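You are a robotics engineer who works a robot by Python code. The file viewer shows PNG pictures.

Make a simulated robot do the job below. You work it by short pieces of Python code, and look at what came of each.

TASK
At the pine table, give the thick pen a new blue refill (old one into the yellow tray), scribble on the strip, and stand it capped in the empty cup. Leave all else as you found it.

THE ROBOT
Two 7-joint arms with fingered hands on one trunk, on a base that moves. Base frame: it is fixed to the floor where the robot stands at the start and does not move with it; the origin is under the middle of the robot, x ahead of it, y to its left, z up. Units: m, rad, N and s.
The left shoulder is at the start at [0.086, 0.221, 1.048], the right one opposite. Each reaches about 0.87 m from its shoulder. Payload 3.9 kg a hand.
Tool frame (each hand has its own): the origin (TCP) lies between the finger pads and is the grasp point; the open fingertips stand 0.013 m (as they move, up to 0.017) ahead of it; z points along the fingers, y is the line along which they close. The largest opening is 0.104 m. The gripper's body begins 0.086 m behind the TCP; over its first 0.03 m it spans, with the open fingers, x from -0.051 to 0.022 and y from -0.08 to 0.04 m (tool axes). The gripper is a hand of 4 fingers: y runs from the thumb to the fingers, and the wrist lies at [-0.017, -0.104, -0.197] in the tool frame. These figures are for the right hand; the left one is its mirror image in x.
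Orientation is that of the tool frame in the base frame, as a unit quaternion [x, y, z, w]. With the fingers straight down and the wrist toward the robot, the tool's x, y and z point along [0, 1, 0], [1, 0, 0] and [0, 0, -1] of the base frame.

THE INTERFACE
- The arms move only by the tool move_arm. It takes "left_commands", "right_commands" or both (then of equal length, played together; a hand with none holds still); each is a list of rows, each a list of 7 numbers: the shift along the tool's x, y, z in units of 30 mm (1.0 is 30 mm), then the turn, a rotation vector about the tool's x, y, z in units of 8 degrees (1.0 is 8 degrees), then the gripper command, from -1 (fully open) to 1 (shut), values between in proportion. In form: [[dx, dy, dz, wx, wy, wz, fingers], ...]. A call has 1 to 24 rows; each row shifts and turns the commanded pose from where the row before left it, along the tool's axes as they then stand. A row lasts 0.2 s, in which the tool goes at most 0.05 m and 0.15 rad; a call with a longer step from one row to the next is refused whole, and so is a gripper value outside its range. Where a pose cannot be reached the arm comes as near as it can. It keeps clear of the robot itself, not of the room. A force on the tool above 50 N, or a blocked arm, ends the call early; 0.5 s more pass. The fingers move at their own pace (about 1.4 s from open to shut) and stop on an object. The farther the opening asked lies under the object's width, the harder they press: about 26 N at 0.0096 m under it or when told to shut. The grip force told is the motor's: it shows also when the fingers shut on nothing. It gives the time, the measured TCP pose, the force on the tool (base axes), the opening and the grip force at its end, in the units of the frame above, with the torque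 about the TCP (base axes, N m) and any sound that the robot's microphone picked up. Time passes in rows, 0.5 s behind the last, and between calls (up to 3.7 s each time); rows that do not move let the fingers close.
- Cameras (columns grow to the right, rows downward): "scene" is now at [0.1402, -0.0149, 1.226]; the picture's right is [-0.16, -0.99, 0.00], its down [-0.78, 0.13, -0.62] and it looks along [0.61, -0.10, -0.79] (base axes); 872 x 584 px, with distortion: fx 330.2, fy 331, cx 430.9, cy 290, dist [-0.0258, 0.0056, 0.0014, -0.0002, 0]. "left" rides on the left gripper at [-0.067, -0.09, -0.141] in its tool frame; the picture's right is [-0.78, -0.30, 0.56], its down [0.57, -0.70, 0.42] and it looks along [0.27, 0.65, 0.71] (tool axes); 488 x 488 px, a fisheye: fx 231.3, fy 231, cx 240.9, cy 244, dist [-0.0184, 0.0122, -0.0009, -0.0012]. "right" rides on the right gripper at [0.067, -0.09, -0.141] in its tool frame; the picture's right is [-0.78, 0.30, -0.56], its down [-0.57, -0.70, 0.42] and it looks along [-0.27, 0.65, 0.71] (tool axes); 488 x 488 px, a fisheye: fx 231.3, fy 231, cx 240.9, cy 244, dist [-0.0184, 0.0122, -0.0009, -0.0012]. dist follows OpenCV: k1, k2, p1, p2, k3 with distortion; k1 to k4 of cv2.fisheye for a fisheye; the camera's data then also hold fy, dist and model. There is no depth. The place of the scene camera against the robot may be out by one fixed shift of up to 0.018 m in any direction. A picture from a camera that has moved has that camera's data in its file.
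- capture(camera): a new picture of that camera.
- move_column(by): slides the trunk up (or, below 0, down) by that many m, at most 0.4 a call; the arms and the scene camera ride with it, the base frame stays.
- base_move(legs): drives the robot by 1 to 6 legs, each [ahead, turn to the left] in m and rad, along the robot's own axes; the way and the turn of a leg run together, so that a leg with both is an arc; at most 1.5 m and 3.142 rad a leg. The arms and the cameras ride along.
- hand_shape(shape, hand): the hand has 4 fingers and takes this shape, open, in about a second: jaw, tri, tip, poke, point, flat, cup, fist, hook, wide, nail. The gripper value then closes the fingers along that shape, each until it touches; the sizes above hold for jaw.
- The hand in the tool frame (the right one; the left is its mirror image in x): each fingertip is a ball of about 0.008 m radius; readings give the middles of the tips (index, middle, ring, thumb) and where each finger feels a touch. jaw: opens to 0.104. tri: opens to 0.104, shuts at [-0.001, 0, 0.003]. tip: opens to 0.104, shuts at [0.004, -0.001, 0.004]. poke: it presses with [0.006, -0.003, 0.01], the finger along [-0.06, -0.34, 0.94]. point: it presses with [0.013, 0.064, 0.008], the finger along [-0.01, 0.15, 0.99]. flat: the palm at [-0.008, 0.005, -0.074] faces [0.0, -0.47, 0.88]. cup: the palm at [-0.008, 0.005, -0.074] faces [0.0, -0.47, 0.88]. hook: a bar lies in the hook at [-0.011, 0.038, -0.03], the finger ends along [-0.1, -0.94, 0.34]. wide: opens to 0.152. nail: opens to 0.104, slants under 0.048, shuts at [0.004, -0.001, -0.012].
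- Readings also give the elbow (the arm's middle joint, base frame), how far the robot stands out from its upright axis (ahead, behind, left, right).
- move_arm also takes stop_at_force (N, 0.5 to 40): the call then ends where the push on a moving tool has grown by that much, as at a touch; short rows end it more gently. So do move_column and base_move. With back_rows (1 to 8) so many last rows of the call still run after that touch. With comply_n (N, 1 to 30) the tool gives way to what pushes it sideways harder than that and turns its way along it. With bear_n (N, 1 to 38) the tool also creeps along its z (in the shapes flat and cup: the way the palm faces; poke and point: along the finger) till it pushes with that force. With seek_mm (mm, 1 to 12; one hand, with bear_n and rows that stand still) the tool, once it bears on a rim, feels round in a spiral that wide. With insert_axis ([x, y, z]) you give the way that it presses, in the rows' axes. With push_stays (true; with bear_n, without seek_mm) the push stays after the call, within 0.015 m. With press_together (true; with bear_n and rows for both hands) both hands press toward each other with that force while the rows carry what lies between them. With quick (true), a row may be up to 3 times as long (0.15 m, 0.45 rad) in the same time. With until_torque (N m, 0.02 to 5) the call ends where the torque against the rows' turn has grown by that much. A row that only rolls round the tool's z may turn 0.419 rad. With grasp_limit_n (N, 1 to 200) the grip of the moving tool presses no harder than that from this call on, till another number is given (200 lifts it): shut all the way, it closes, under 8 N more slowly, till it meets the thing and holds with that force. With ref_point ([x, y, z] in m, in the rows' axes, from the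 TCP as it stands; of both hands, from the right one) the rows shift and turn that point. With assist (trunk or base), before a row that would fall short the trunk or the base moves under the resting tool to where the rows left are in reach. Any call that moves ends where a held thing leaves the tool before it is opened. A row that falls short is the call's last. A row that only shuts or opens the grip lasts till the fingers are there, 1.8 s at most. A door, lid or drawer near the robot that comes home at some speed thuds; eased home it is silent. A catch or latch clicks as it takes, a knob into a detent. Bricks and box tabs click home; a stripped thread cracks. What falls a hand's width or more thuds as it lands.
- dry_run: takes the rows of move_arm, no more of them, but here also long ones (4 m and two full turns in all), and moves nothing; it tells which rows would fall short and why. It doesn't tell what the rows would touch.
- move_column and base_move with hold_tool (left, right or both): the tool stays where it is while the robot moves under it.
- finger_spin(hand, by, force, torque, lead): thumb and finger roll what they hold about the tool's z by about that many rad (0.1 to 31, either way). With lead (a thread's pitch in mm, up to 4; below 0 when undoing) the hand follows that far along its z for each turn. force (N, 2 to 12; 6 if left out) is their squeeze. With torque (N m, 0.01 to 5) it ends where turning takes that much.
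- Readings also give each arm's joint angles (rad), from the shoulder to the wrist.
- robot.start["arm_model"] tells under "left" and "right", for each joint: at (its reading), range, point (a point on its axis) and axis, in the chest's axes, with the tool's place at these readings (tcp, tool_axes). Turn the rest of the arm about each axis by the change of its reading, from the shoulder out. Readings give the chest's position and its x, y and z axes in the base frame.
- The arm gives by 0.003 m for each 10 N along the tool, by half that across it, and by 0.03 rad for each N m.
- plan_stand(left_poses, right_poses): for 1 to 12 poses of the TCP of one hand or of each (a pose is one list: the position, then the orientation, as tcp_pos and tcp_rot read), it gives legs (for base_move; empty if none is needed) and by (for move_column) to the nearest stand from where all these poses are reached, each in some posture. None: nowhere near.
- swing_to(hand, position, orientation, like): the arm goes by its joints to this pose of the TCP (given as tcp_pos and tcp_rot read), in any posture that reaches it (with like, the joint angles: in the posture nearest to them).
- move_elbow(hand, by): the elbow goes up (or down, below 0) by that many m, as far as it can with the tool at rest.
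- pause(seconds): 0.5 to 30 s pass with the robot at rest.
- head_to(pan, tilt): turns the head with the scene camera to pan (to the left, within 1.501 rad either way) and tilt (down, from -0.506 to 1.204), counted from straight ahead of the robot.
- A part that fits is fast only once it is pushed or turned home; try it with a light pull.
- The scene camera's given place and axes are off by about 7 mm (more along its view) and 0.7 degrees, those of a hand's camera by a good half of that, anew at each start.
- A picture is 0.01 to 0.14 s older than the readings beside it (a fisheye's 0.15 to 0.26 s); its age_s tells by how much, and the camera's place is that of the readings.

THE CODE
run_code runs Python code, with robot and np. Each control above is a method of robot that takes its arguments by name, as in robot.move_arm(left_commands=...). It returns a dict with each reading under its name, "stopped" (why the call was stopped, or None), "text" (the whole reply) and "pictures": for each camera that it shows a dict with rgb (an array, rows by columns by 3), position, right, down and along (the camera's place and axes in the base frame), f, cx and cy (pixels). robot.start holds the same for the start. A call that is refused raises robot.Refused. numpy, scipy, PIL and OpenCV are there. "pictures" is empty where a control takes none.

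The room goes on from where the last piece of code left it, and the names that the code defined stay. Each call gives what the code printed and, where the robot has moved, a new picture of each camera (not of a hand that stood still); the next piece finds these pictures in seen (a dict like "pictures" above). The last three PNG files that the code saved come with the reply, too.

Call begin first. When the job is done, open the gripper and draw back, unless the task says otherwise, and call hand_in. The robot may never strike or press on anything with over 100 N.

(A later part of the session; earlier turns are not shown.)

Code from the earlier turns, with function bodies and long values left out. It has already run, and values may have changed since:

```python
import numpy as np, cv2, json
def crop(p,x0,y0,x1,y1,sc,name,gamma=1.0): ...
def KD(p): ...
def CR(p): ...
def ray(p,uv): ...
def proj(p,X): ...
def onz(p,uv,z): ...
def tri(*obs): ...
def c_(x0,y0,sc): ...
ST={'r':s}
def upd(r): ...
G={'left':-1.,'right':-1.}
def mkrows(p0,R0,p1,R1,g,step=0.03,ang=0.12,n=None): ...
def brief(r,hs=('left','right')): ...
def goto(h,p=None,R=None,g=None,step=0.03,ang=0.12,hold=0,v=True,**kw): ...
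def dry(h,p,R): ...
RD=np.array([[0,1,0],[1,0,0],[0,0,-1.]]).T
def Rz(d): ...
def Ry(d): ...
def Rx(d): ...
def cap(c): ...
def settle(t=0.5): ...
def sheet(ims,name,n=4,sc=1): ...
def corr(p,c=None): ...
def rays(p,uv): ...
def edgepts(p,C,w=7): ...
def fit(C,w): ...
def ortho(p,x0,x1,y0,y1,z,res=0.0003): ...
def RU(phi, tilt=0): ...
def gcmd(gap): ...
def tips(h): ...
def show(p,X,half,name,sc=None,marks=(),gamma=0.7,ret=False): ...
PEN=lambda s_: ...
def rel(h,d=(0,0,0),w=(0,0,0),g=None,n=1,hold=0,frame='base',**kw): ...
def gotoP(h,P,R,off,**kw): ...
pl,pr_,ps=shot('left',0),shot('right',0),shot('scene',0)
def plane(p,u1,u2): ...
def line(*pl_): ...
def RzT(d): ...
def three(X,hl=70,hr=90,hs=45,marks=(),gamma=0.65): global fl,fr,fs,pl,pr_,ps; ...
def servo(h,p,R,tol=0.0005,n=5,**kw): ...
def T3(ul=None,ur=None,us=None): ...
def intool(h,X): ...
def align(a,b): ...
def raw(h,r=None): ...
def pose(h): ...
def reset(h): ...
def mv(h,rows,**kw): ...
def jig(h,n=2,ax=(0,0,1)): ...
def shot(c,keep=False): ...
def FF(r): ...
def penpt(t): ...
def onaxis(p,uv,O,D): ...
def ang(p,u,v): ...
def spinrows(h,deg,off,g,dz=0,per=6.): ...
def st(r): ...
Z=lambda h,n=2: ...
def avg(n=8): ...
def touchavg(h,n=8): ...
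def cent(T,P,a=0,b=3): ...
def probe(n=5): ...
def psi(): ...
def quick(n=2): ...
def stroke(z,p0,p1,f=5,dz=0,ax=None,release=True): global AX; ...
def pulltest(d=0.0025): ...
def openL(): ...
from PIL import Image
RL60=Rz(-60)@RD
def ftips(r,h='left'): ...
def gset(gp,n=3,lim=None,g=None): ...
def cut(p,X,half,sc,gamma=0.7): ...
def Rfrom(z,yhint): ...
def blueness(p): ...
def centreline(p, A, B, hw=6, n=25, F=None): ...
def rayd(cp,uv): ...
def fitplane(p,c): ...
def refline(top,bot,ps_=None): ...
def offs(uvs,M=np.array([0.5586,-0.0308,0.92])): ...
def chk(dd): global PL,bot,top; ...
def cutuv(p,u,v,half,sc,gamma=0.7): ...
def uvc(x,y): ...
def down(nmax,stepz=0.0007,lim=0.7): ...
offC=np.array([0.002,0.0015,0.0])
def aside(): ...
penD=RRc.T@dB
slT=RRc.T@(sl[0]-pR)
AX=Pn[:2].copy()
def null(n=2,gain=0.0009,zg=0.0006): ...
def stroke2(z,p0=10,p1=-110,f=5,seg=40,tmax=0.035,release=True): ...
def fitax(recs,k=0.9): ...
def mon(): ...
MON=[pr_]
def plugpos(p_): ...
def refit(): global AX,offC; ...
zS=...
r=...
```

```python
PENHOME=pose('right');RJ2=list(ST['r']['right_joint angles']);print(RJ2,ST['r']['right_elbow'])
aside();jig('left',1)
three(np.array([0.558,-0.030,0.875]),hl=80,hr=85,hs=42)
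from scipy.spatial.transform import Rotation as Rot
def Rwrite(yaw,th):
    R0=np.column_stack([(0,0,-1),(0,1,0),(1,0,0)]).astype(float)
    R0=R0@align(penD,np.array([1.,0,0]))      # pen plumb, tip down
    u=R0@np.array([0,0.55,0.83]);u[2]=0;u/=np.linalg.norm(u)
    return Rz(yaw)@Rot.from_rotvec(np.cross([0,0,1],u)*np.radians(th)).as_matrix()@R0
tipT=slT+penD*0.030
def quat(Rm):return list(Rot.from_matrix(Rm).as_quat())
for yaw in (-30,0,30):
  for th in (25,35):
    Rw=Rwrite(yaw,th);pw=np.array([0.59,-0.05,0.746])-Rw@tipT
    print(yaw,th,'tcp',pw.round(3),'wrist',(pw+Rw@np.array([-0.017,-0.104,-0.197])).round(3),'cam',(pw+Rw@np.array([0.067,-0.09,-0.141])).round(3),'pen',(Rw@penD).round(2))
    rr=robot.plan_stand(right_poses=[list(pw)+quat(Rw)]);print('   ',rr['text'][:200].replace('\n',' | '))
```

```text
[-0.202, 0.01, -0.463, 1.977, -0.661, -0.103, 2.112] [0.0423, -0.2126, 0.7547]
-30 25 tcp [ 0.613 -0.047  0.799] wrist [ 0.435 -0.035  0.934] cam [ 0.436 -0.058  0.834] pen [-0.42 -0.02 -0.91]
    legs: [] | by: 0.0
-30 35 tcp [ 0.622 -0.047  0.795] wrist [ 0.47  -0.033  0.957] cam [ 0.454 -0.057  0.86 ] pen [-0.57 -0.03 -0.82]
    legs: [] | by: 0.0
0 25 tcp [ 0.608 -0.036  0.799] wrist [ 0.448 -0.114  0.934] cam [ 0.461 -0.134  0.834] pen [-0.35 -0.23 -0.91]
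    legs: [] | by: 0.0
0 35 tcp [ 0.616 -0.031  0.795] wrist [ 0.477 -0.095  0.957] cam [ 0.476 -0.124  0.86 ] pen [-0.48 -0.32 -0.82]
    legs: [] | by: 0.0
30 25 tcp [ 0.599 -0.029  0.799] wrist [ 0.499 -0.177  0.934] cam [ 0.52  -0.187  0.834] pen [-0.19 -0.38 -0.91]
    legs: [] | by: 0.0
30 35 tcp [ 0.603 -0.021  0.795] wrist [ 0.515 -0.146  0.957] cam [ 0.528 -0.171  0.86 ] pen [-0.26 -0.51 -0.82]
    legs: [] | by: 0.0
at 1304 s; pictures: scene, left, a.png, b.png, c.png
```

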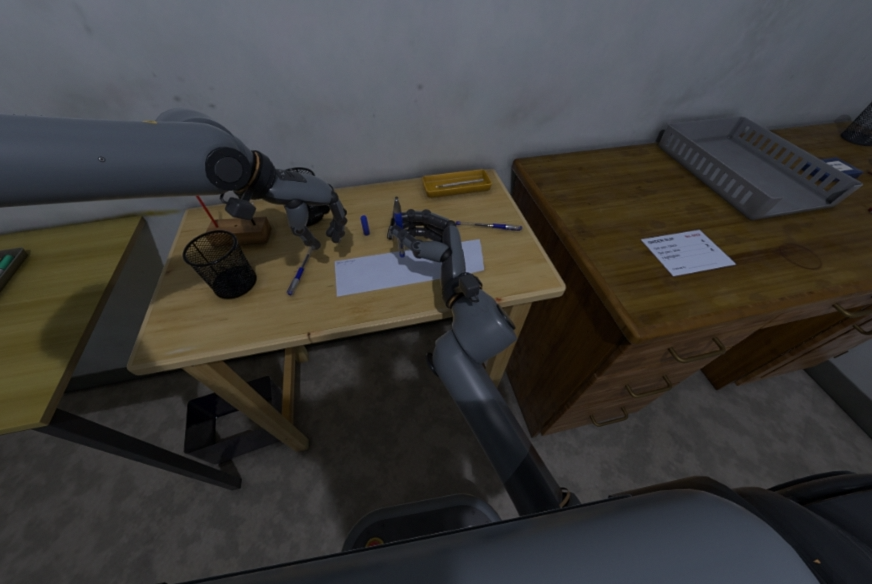

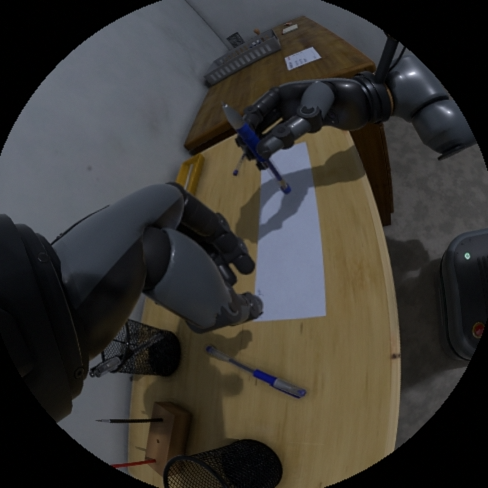

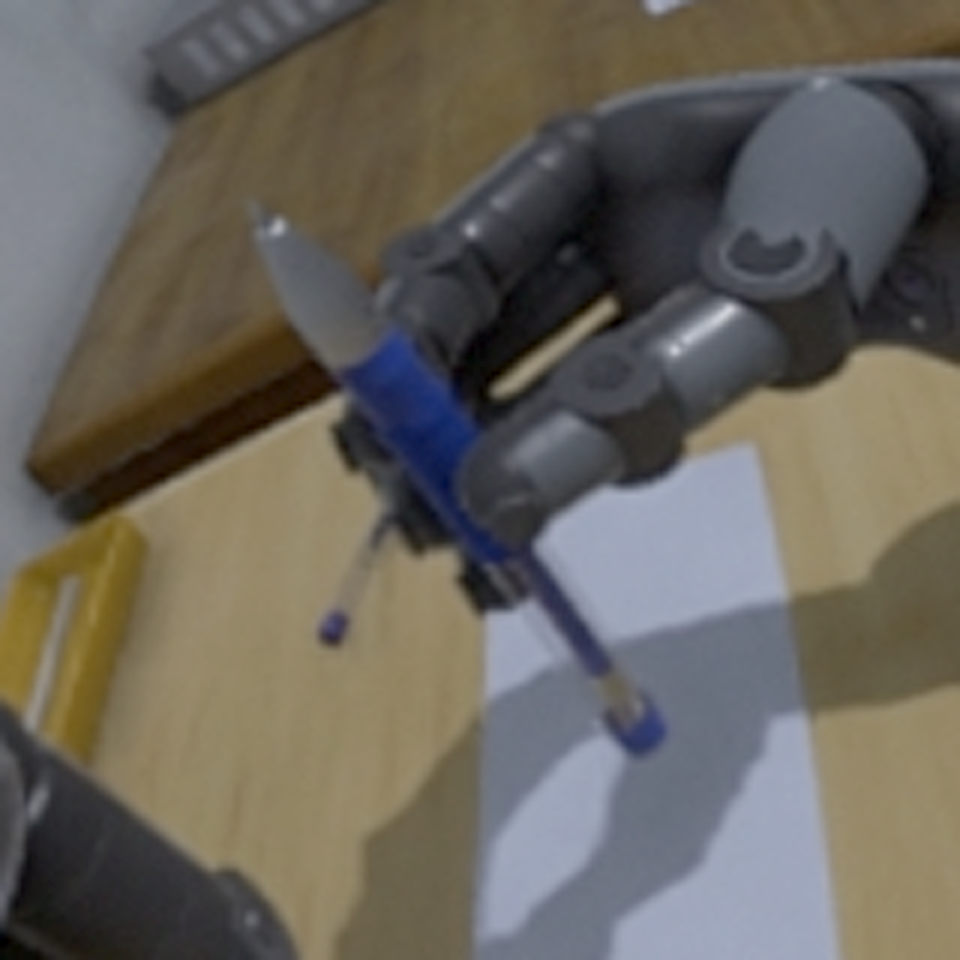

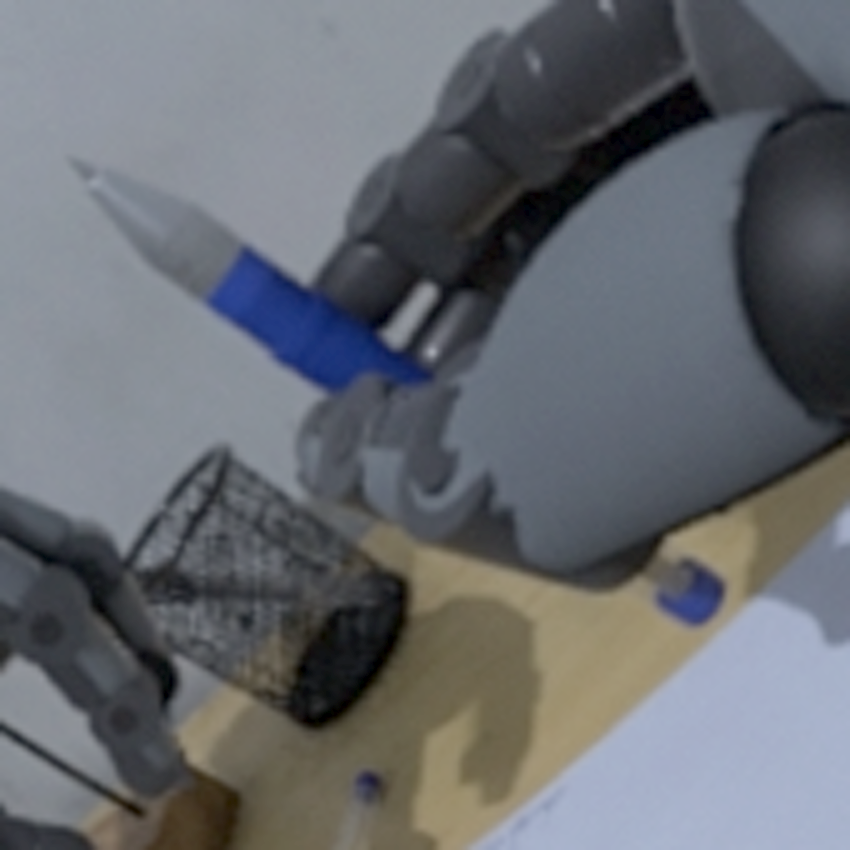

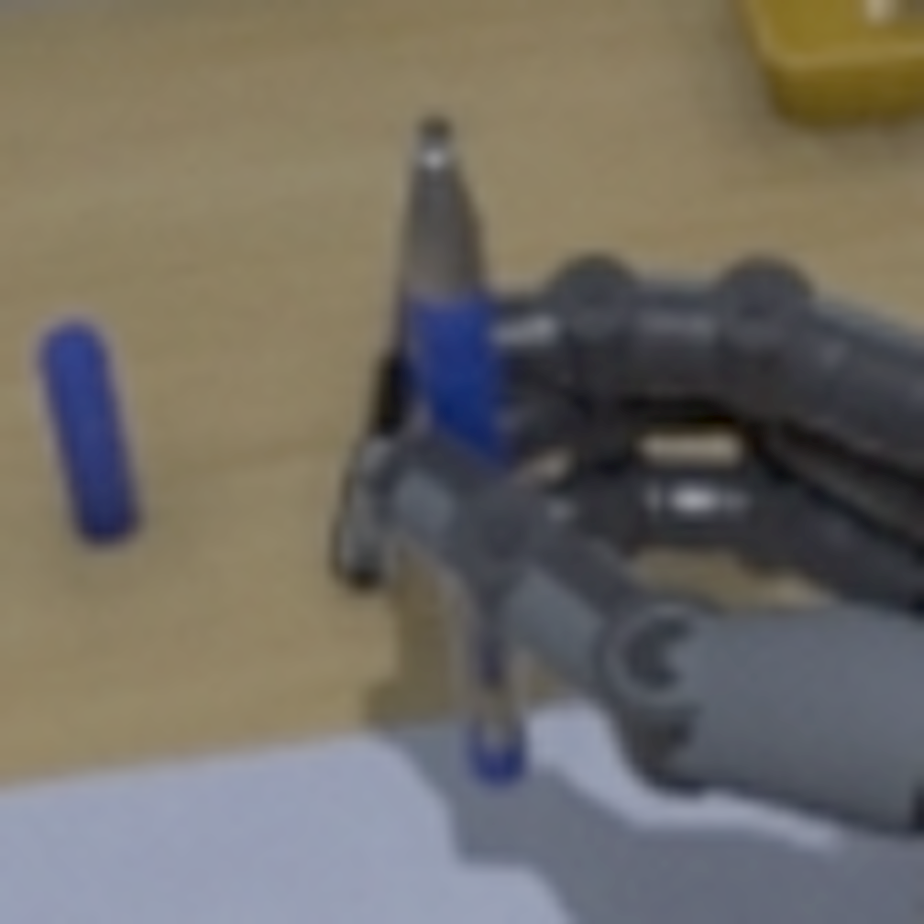

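```python
print(pose('left')); print(pose('right'))
print(G)
```

```text
(array([0.5702, 0.1   , 0.861 ]), array([[ 0.8652,  0.5015, -0.002 ],
       [ 0.5015, -0.8652,  0.0015],
       [-0.001 , -0.0023, -1.    ]]))
(array([ 0.557 , -0.0317,  0.8829]), array([[-0.1465,  0.8147,  0.5611],
       [-0.0082, -0.5682,  0.8229],
       [ 0.9892,  0.1159,  0.0899]]))
{'left': 0.673076923076923, 'right': 1}
at 1304 s; pictures: none, as the robot has not moved
```

```python
goto('left',(0.55,0.14,0.97),RL60)
goto('left',(0.50,0.28,1.0),RL60)
print(plugpos(shot('right')), ST['r']['right_touch'])
p0,R0=pose('right')
for yaw in (-30,0,30):
    for th in (25,35):
        Rw=Rwrite(yaw,th)
        rv=Rot.from_matrix(R0.T@Rw).as_rotvec()
        print(yaw,th,np.degrees(rv).round(0),np.degrees(np.linalg.norm(rv)).round(0), (Rw@penD).round(2))
print(robot.start['arm_model']['right'])
print(ST['r']['text'])
```

```text
left p [0.5502 0.1397 0.9683] q [0.965, 0.262, 0.0, 0.0] F [-0.5, -0.1, 0.1] T [0.02, 0.0, -0.01] gap 0.0162 gf 0.0
  > right_touch: [[0.0084, 0.0067, 0.0041], [-0.0112, 0.0042, 0.004], [-0.0293, 0.0026, -0.0006], [-0.001, -0.0064, 0.0034]]
  > left joints allow a turn about the tool's z of: [2.793, -3.491]
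   err mm [ 0.0911 -0.1367 -0.7744] deg 0.17
left p [0.5006 0.2802 0.9995] q [0.965, 0.262, 0.0, 0.0] F [1.1, 1.0, -0.2] T [-0.02, -0.01, 0.02] gap 0.0162 gf 0.0
  > right_touch: [[0.0071, 0.0073, 0.0041], [-0.0107, 0.0062, 0.004], [-0.0302, 0.0033, 0.0005], [-0.0017, -0.0058, 0.003]]
  > left joints allow a turn about the tool's z of: [2.618, -3.491]
   err mm [ 0.3462  0.1154 -0.2885] deg 0.22
[303.5564 333.9441] [[0.0071, 0.0073, 0.0041], [-0.0107, 0.0062, 0.004], [-0.0302, 0.0033, 0.0005], [-0.0017, -0.0058, 0.003]]
-30 25 [  62. -111. -122.] 176.0 [-0.42 -0.02 -0.91]
-30 35 [  75. -105. -117.] 174.0 [-0.57 -0.03 -0.82]
0 25 [-61.  75. 149.] 178.0 [-0.35 -0.23 -0.91]
0 35 [-75.  71. 143.] 177.0 [-0.48 -0.32 -0.82]
30 25 [-53.  32. 160.] 171.0 [-0.19 -0.38 -0.91]
30 35 [-65.  29. 152.] 168.0 [-0.26 -0.51 -0.82]
{'at': [0.16109, 0.33371, 0.14434, 2.50943, 0.37263, -2.0101, 0.23265], 'range': [[-1.15192, 2.96706], [-0.40143, 2.56563], [-2.56563, 2.56563], [0.03491, 2.51327], [-2.86234, 2.86234], [-2.00713, 2.00713], [-3.00197, 3.00197]], 'point': [[0.0698, -0.1535, 0.0001], [0.0731, -0.2229, 0.0003], [0.0871, -0.251, -0.0805], [0.1486, -0.3192, -0.2634], [0.2237, -0.3043, -0.1801], [0.3386, -0.3158, 0.03], [0.3718, -0.3158, -0.0139]], 'axis': [[0.0, -0.9553, 0.2956], [-0.987, -0.0474, -0.1534], [0.1605, -0.3238, -0.9324], [-0.1474, -0.9419, 0.3017], [0.4472, 0.2086, 0.8698], [0.1839, -0.9731, 0.1388], [0.6021, -0.0001, -0.7985]], 'slides': [False, False, False, False, False, False, False], 'tcp': [0.4432, -0.2991, -0.1665], 'tool_axes': [[0.0002, 1.0, 0.0], [1.0, -0.0002, 0.0003], [0.0003, 0.0, -1.0]]}
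time: 1306.8
left_tcp_pos: [0.5006, 0.2802, 0.9995]
left_tcp_rot: [0.965, 0.262, 0.0, 0.0]
left_contact_force: [1.1, 1.0, -0.2]
left_torque: [-0.02, -0.01, 0.02]
left_finger_gap: 0.0162
left_grip_force: 0.0
left_shape: tri
left_fingertips: [[-0.0076, 0.0155, 0.0039], [0.0108, 0.0159, 0.0039], [0.0301, -0.007, -0.0537], [0.0003, -0.0178, 0.0031]]
left_joint angles: [1.997, 1.824, -1.7, 2.016, 2.304, -1.11, -0.55]
left_elbow: [0.1291, 0.4841, 1.1704]
right_tcp_pos: [0.5571, -0.0312, 0.8823]
right_tcp_rot: [0.577, 0.349, 0.671, -0.308]
right_contact_force: [0.3, -0.5, -0.5]
right_torque: [-0.04, 0.01, 0.0]
right_finger_gap: 0.0057
right_grip_force: 14.9
right_shape: jaw
right_fingertips: [[0.0077, 0.0123, 0.0045], [-0.0108, 0.0116, 0.0039], [-0.0299, 0.0089, 0.0], [-0.0001, -0.0115, 0.0029]]
right_touch: [[0.0071, 0.0073, 0.0041], [-0.0107, 0.0062, 0.004], [-0.0302, 0.0033, 0.0005], [-0.0017, -0.0058, 0.003]]
right_joint angles: [-0.199, 0.014, -0.464, 1.983, -0.66, -0.108, 2.114]
right_elbow: [0.0383, -0.2139, 0.756]
left joints allow a turn about the tool's z of: [2.618, -3.491]
trunk travel left (down, up): [-0.497, 0.443]
robot x, y, heading: [0.0009, 0.0024, 0.004]
stands out: [0.589, 0.235, 0.561, 0.284]
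chest position: [0.0011, 0.0006, 1.0428]
chest axes: [[1.0, 0.0027, 0.0], [-0.0027, 1.0, -0.0002], [0.0, 0.0002, 1.0]]
head pan, tilt: [-0.164, 0.906]
at 1307 s; pictures: scene, left
```

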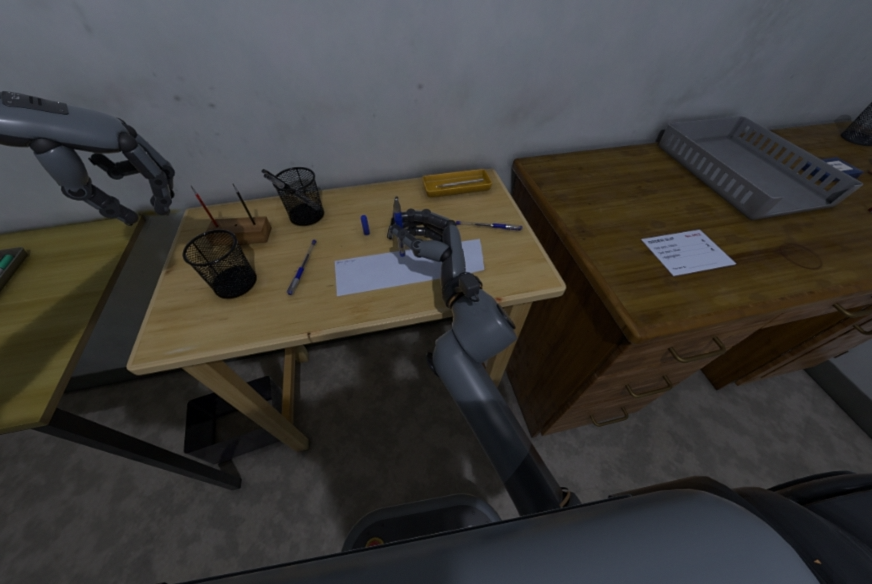

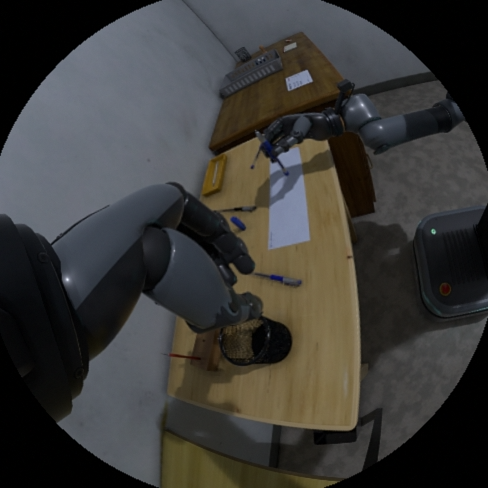

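```python
def fk(h,q,r=None):
    r=r or ST['r'];m=robot.start['arm_model'][h]
    pts=np.array(m['point']);ax=np.array(m['axis']);tcp=np.array(m['tcp']);Rt=np.array(m['tool_axes']).T
    pts=pts.copy();ax=ax.copy()
    for i in range(7):
        Rq=Rot.from_rotvec(ax[i]/np.linalg.norm(ax[i])*(q[i]-m['at'][i])).as_matrix()
        for j in range(i+1,7):
            pts[j]=pts[i]+Rq@(pts[j]-pts[i]);ax[j]=Rq@ax[j]
        tcp=pts[i]+Rq@(tcp-pts[i]);Rt=Rq@Rt
    c=np.array(r['chest position']);A=np.array(r['chest axes']).T
    return c+pts@A.T,c+A@tcp,A@Rt
pts,tc,Rt=fk('right',ST['r']['right_joint angles']);print(pts.round(3),tc,Rt.round(2))
p0,R0=pose('right')
u7=np.array([0,0.602,0.7985])
pA=np.array([0.55,-0.06,0.99])
rows=mkrows(p0,R0,pA,R0,1,n=3)
Rs=[R0@Rot.from_rotvec(-u7*np.radians(a)).as_matrix() for a in (0,45,90,135,180)]
for a,b in zip(Rs[:-1],Rs[1:]): rows+=mkrows(pA,a,pA,b,1,n=3)
Rw=Rwrite(-10,25)
pw=np.array([0.59,-0.05,0.80])-Rw@tipT
rows+=mkrows(pA,Rs[-1],pw,Rw,1,n=6)
print(robot.dry_run(right_commands=rows)['text'])
print(np.degrees(np.linalg.norm(Rot.from_matrix(Rs[-1].T@Rw).as_rotvec())))
for Rr in Rs+[Rw]: print((Rr@penD).round(2),'cam',(Rr@np.array([0.067,-0.09,-0.141])).round(3),'wrist',(Rr@np.array([-0.017,-0.104,-0.197])).round(3))
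```

```text
[[ 0.071 -0.153  1.043]
 [ 0.067 -0.222  1.043]
 [ 0.051 -0.223  0.958]
 [ 0.039 -0.213  0.754]
 [ 0.143 -0.168  0.75 ]
 [ 0.364 -0.134  0.837]
 [ 0.416 -0.116  0.845]] [ 0.5568 -0.0309  0.8838] [[-0.15  0.82  0.56]
 [-0.01 -0.57  0.82]
 [ 0.99  0.11  0.09]]
every row is in reach
right fingertips at the last pose, as now bent (base frame): [[0.611, -0.032, 0.841], [0.62, -0.027, 0.857], [0.625, -0.024, 0.876], [0.612, -0.052, 0.856]]
42.152193164850445
[0. 0. 1.] cam [-0.162 -0.065  0.043] wrist [-0.193 -0.103 -0.047]
[-0.18  0.68  0.71] cam [-0.177 -0.017  0.031] wrist [-0.197 -0.105 -0.017]
[-0.18  0.98  0.02] cam [-0.179  0.011 -0.013] wrist [-0.206 -0.086  0.005]
[ 0.01  0.74 -0.67] cam [-0.169  0.001 -0.064] wrist [-0.216 -0.057  0.005]
[ 0.27  0.09 -0.96] cam [-0.151 -0.04  -0.09 ] wrist [-0.22  -0.036 -0.016]
[-0.39 -0.17 -0.91] cam [-0.162 -0.07   0.035] wrist [-0.172 -0.049  0.134]
at 1307 s; pictures: scene
```

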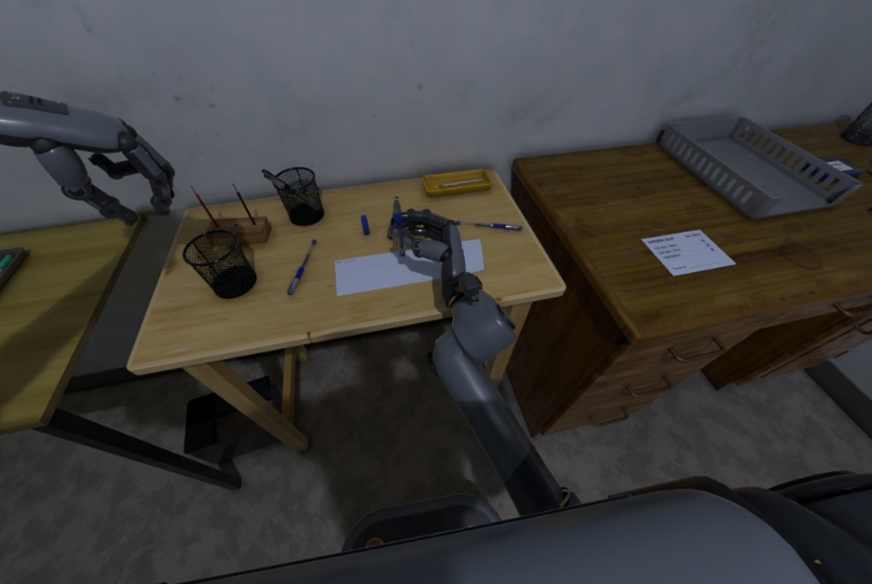

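```python
def arm(h='right'):
    pts,tc,Rt=fk(h,ST['r'][h+'_joint angles']);print('  joints',ST['r'][h+'_joint angles'],'elbow',pts[3].round(2),'wrist',pts[5].round(2))
goto('right',pA,R0,step=0.015);arm()
for Rr in Rs[1:]:
    goto('right',pA,Rr,ang=0.08);arm()
    if ST['r']['stopped']:break
```

```text
right p [ 0.5497 -0.061   0.9895] q [0.577, 0.349, 0.671, -0.308] F [-0.7, -0.7, -0.7] T [-0.01, 0.05, -0.02] gap 0.0058 gf 14.8
  > right_touch: [[0.0086, 0.0068, 0.0041], [-0.011, 0.0065, 0.0044], [-0.0308, 0.0036, -0.0004], [-0.0012, -0.0059, 0.0034]]
  > right joints allow a turn about the tool's z of: [1.92, -5.934]
   err mm [-0.1246 -0.4153 -0.2077] deg 0.09
  joints [-0.012, 0.309, -0.48, 2.262, -0.456, -0.485, 2.189] elbow [ 0.09 -0.3   0.76] wrist [ 0.36 -0.16  0.94]
right p [ 0.5498 -0.0615  0.9893] q [0.58, 0.571, 0.581, 0.004] F [0.8, 0.1, -0.1] T [-0.03, -0.02, -0.02] gap 0.0058 gf 14.9
  > right_touch: [[0.0084, 0.0073, 0.0038], [-0.011, 0.0062, 0.0043], [-0.0297, 0.003, 0.0004], [-0.0002, -0.0055, 0.0036]]
  > right joints allow a turn about the tool's z of: [1.571, -5.585]
   err mm [-0.1314 -0.9852 -0.4598] deg 0.16
  joints [0.15, 0.663, -0.55, 2.295, -0.585, -0.625, 1.862] elbow [ 0.14 -0.39  0.81] wrist [ 0.35 -0.17  0.97]
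right p [ 0.5491 -0.0596  0.9908] q [0.497, 0.702, 0.403, 0.313] F [-0.8, -0.2, 0.5] T [0.01, -0.01, 0.03] gap 0.0058 gf 14.6
  > right_touch: [[0.0083, 0.0069, 0.004], [-0.0117, 0.0065, 0.0041], [-0.0303, 0.0025, -0.0002], [0.0, -0.0058, 0.0033]]
  > right joints allow a turn about the tool's z of: [1.745, -6.109]
   err mm [-0.6136  0.2727  0.5454] deg 0.17
  joints [0.401, 0.944, -0.747, 2.339, -0.621, -0.838, 1.408] elbow [ 0.2  -0.44  0.89] wrist [ 0.34 -0.14  0.99]
right p [ 0.5496 -0.0599  0.9907] q [0.338, 0.73, 0.166, 0.571] F [-0.2, -0.2, 0.3] T [0.0, 0.01, -0.02] gap 0.0054 gf 15.4
  > right_touch: [[0.0083, 0.0089, 0.0045], [-0.0114, 0.0057, 0.003], [-0.0299, 0.0033, 0.0007], [-0.0007, -0.0046, 0.0031]]
  > right joints allow a turn about the tool's z of: [2.269, -5.061]
   err mm [-0.274   0.0685  0.4794] deg 0.35
  joints [0.672, 1.061, -1.016, 2.349, -0.632, -1.012, 0.822] elbow [ 0.24 -0.44  0.94] wrist [ 0.33 -0.12  0.99]
right p [ 0.5499 -0.0596  0.9895] q [0.125, 0.645, -0.103, 0.747] F [-0.8, -0.3, -0.1] T [-0.01, 0.03, -0.01] gap 0.0062 gf 15.3
  > right_touch: [[0.0089, 0.0085, 0.004], [-0.0107, 0.0064, 0.0034], [-0.0301, 0.0028, -0.0001], [0.0003, -0.0051, 0.003]]
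  > right joints allow a turn about the tool's z of: [3.316, -2.967]
   err mm [-0.0688  0.275  -0.3438] deg 0.04
  joints [0.89, 1.073, -1.286, 2.311, -0.679, -1.141, 0.188] elbow [ 0.27 -0.43  0.98] wrist [ 0.33 -0.09  0.97]
at 1319 s; pictures: scene, right
```

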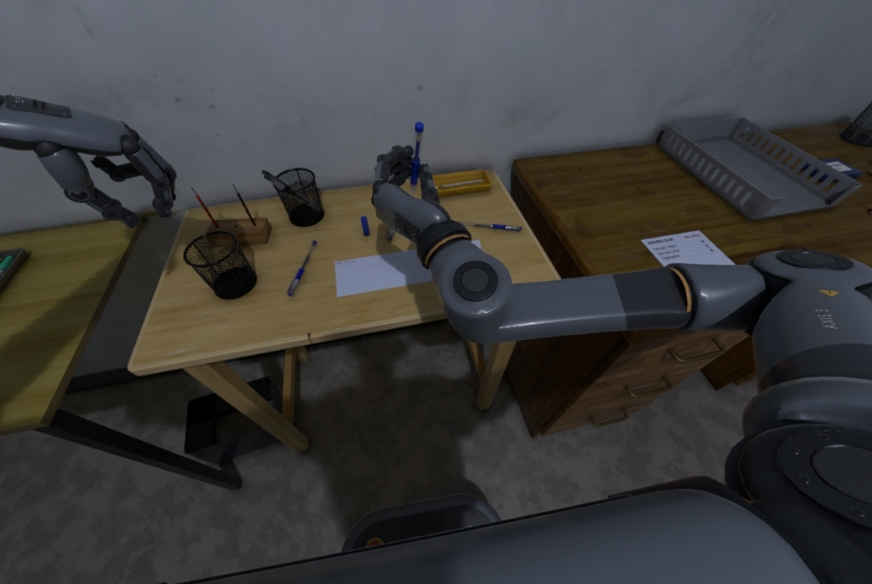

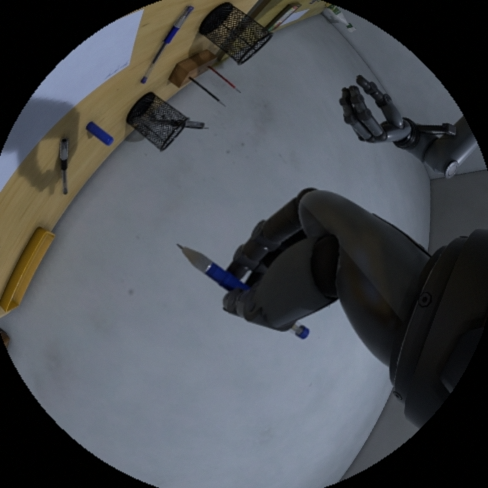

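```python
Rw=Rwrite(0,25)
goto('right',np.array([0.59,-0.05,0.88])-Rw@tipT,Rw,ang=0.08);arm()
goto('right',np.array([0.592,-0.09,0.772])-Rw@tipT,Rw,step=0.015);arm()
print(plugpos(shot('right')))
goto('left',(0.53,0.16,0.93),RL60)
X=pose('right')[0]+pose('right')[1]@tipT;print(X)
three(X,60,60,60,marks=[X])
```

```text
right p [ 0.6087 -0.0356  0.9338] q [-0.126, 0.836, -0.122, 0.519] F [-0.3, -0.4, 0.2] T [0.0, 0.0, 0.01] gap 0.0062 gf 14.6
  > right_touch: [[0.0075, 0.0079, 0.0033], [-0.0106, 0.0058, 0.0038], [-0.0301, 0.0033, 0.0005], [0.0004, -0.0046, 0.0028]]
  > right joints allow a turn about the tool's z of: [2.793, -3.84]
   err mm [0.1697 0.4104 0.3259] deg 0.19
  joints [1.365, 1.201, -1.393, 2.222, 0.654, -0.709, -0.417] elbow [ 0.29 -0.43  1.09] wrist [ 0.45 -0.11  1.07]
right p [ 0.609  -0.0763  0.8245] q [-0.129, 0.836, -0.121, 0.519] F [-0.3, 0.6, -0.8] T [0.02, 0.0, 0.02] gap 0.0055 gf 15.3
  > right_touch: [[0.0073, 0.0069, 0.0034], [-0.0109, 0.0065, 0.0041], [-0.0302, 0.0034, -0.0003], [-0.0012, -0.0065, 0.0031]]
  > right joints allow a turn about the tool's z of: [1.396, -3.84]
   err mm [-0.8123 -0.0682 -0.4678] deg 0.09
  joints [1.07, 1.204, -1.419, 2.138, 0.305, -0.55, -0.353] elbow [ 0.27 -0.45  1.03] wrist [ 0.45 -0.16  0.96]
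[304.2891 332.6121]
left p [0.5305 0.1607 0.9301] q [0.967, 0.256, -0.001, -0.002] F [0.9, -0.7, -0.4] T [0.0, -0.03, 0.0] gap 0.0162 gf 0.1
  > right_touch: [[0.0075, 0.0075, 0.0049], [-0.0107, 0.006, 0.0031], [-0.0301, 0.0029, -0.0001], [-0.0009, -0.006, 0.0034]]
  > left joints allow a turn about the tool's z of: [2.967, -3.491]
   err mm [0.2895 0.4052 0.0579] deg 0.25
[ 0.5912 -0.0901  0.7715]
at 1324 s; pictures: scene, right, left, a.png, b.png, c.png
```

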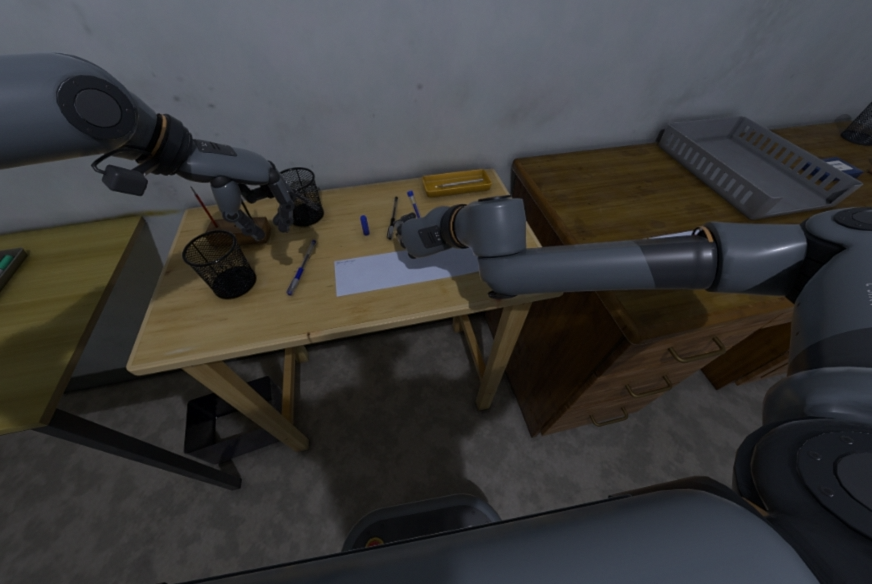

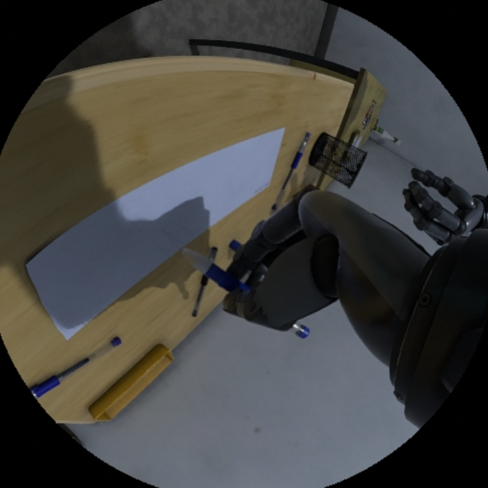

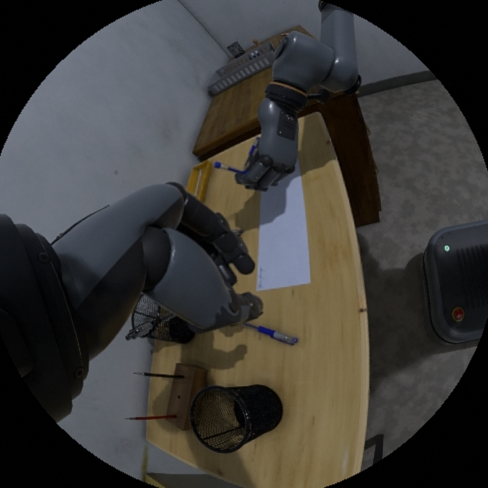

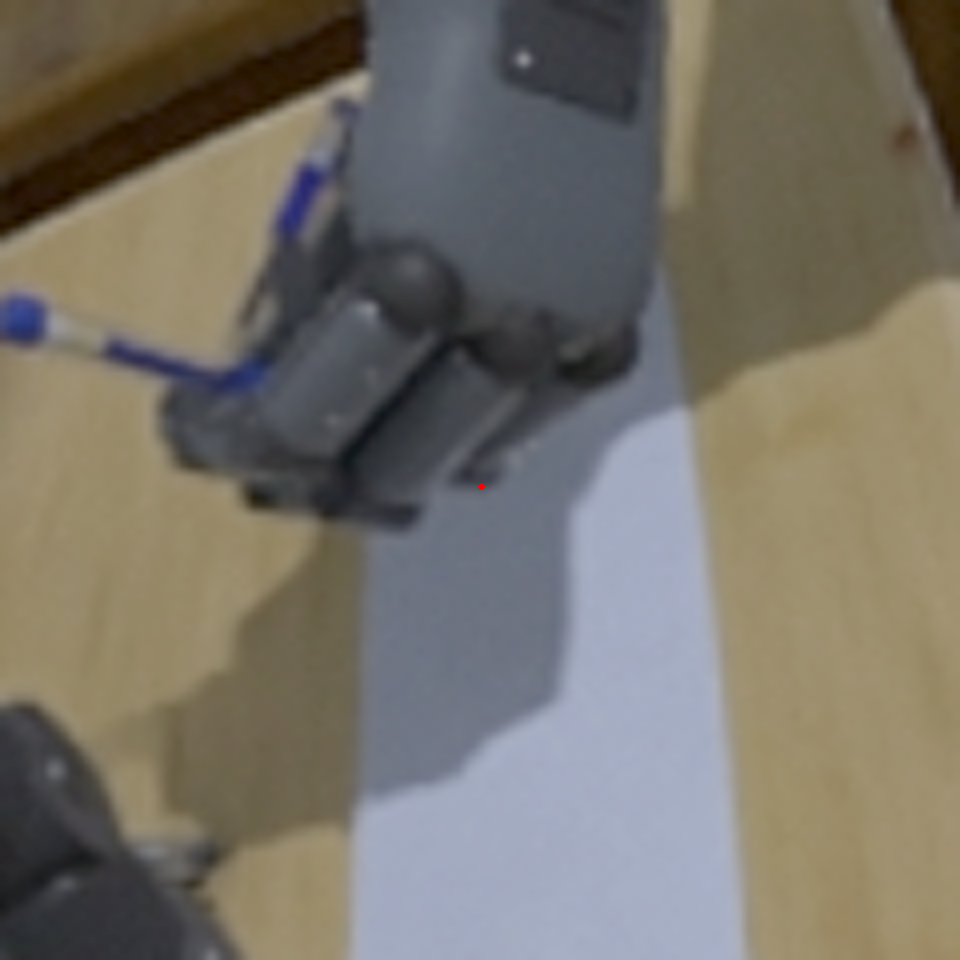

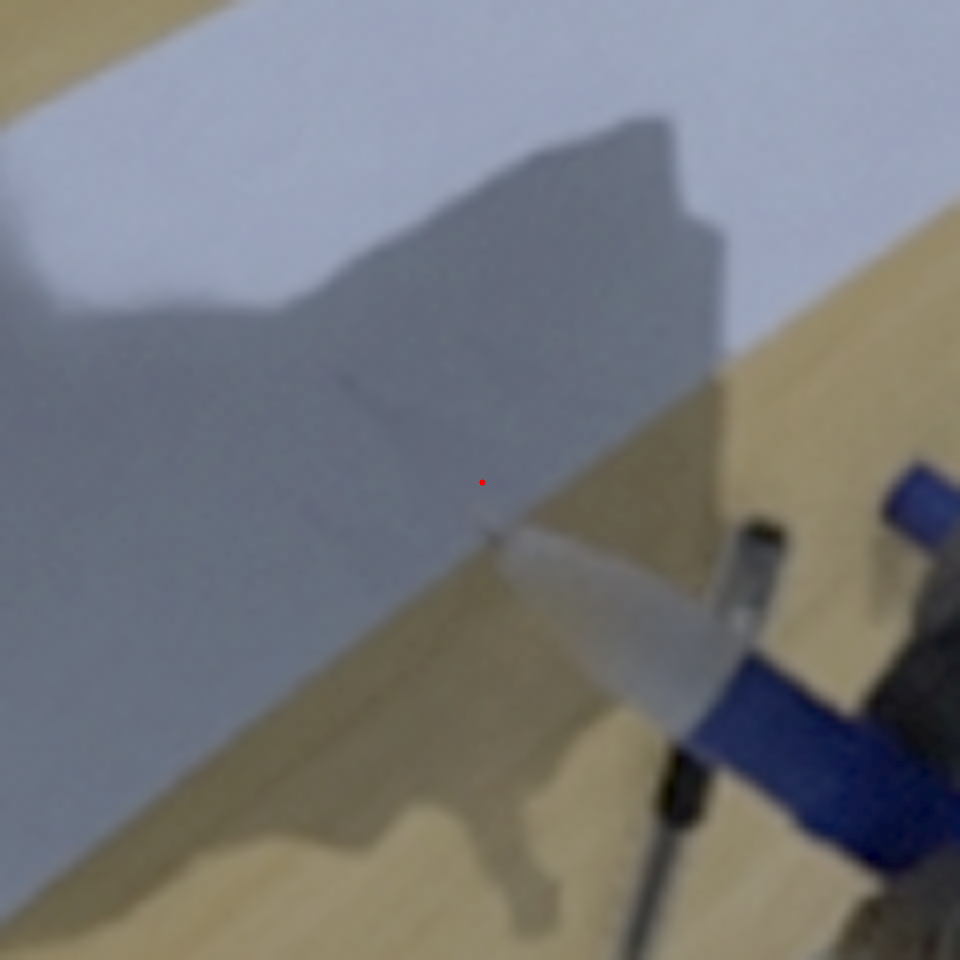

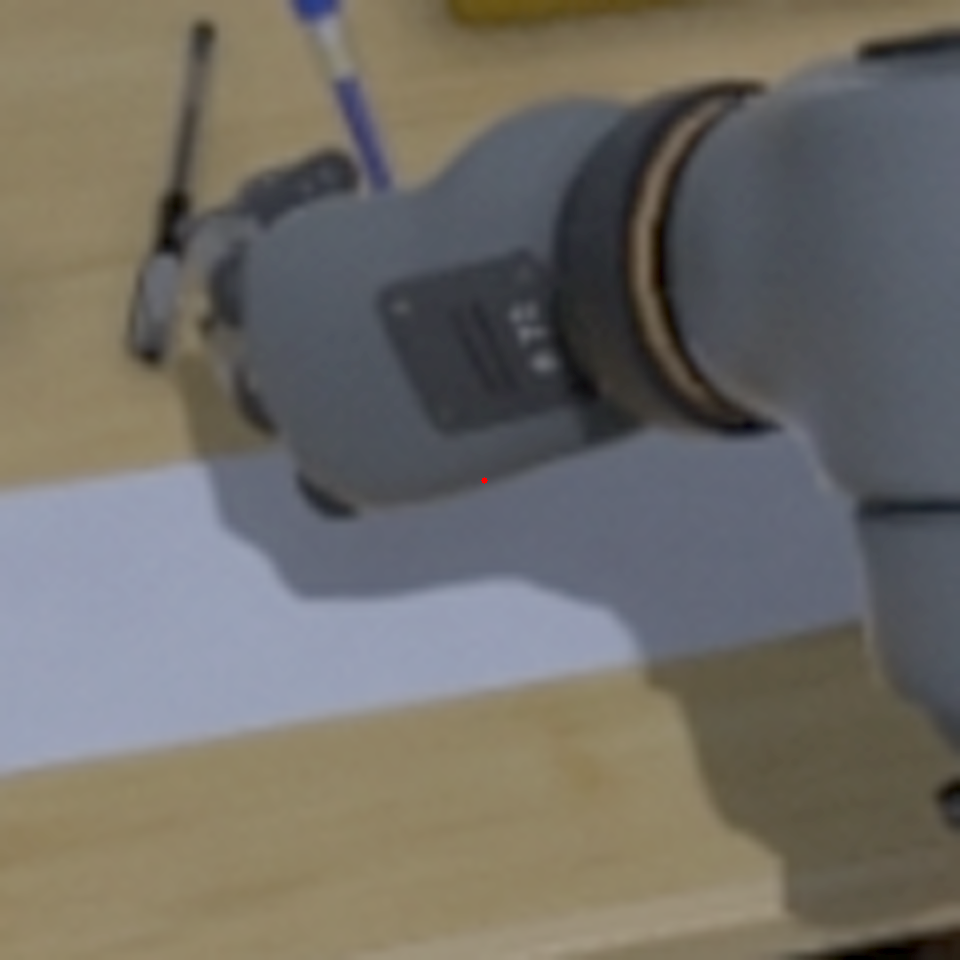

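```python
def Fr(t=1.0):
    r=settle(t);return np.array(r['right_mean force'])
def tipP(): 
    p,R=pose('right');return p+R@tipT
pw0=shot('right')
F0=(Fr(2)+Fr(2))/2;print('F0',F0)
goto('right',np.array([0.592,-0.09,0.753])-Rw@tipT,Rw,step=0.005,v=False)
for k in range(14):
    F=Fr(1.0)-F0;print(tipP().round(4),F.round(2))
    if F[2]>0.7:break
    rel('right',(0,0,-0.001),n=1)
pw1=shot('right')
Image.fromarray(np.hstack([cutuv(q,195,255,35,9) for q in (MON[-1],pw0,pw1)])).save('a.png')
print(plugpos(pw1))
```

```text
F0 [-0.02 -0.02 -0.24]
[ 0.5917 -0.0903  0.753 ] [ 0.3   0.12 -0.08]
[ 0.592  -0.0906  0.7518] [0.1  0.   0.22]
[ 0.592  -0.0907  0.7507] [ 0.02  0.17 -0.04]
[ 0.5921 -0.0907  0.7498] [0.27 0.21 0.21]
[ 0.5921 -0.0907  0.7486] [0.12 0.09 0.04]
[ 0.5924 -0.0908  0.7476] [ 0.01 -0.15  0.22]
[ 0.5924 -0.0908  0.7468] [0.13 0.15 0.01]
[ 0.5926 -0.0907  0.7458] [-0.01 -0.22  0.36]
[ 0.5927 -0.0906  0.745 ] [ 0.34 -0.11  0.74]
[303.6835 333.22  ]
at 1343 s; pictures: scene, right, a.png
```

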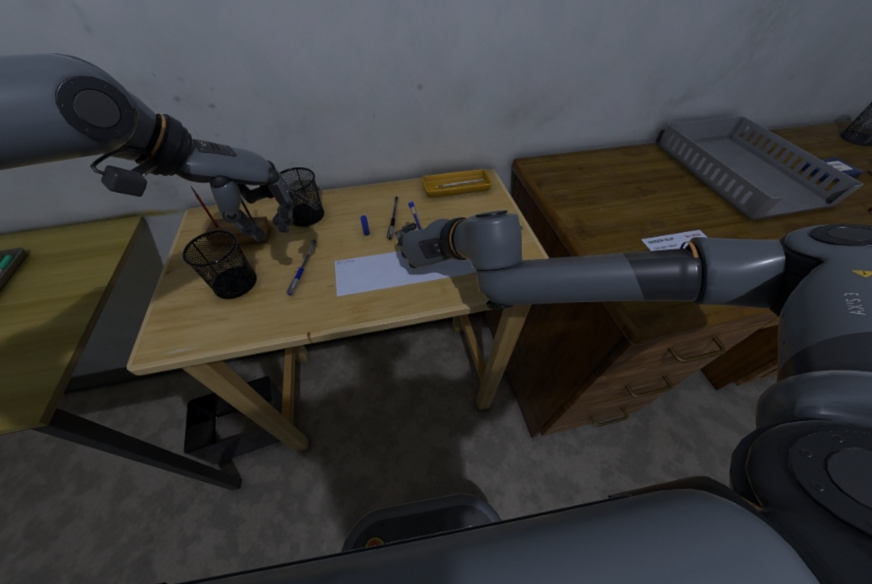

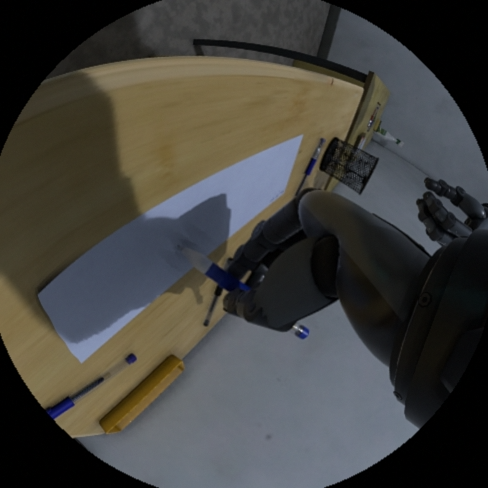

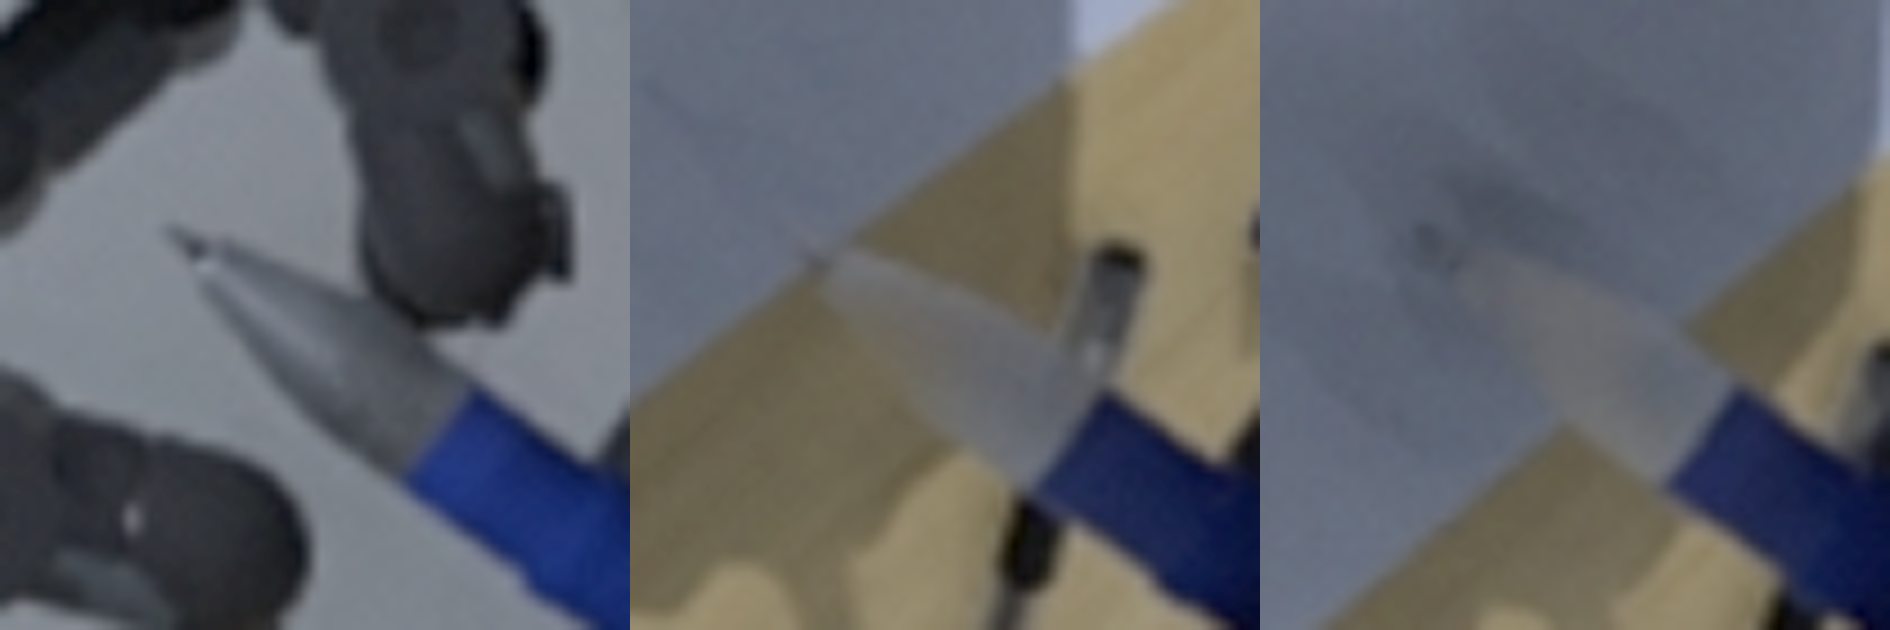

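```python
rel('right',(0,0,-0.0007),n=1);print(tipP().round(4),(Fr(1.5)-F0).round(2))
r=rel('right',(-0.025,0.003,0),n=6);print(tipP().round(4),(Fr(1.5)-F0).round(2))
r=rel('right',(0.04,0.006,0),n=9);print(tipP().round(4),(Fr(1.5)-F0).round(2))
brief(ST['r'],('right',))
pw2=shot('right');print(plugpos(pw2))
Image.fromarray(np.hstack([cutuv(q,185,235,55,8) for q in (pw1,pw2)])).save('a.png')
```

```text
[ 0.5928 -0.0906  0.7443] [ 0.18 -0.17  0.84]
[ 0.5677 -0.0878  0.7447] [ 0.35 -0.24  0.72]
[ 0.6076 -0.082   0.7448] [ 0.23 -0.02  1.37]
right p [ 0.6256 -0.0692  0.7988] q [-0.129, 0.836, -0.121, 0.519] F [0.8, 0.0, 1.4] T [-0.02, 0.03, -0.02] gap 0.006 gf 14.4
  > left_mean force: [0.21, -0.15, -0.07]
  > right_mean force: [0.21, -0.04, 1.13]
  > right_touch: [[0.0076, 0.0071, 0.004], [-0.0106, 0.0046, 0.0041], [-0.0303, 0.0041, -0.0013], [-0.0003, -0.0068, 0.0034]]
[302.7223 333.1887]
at 1352 s; pictures: scene, right, a.png
```

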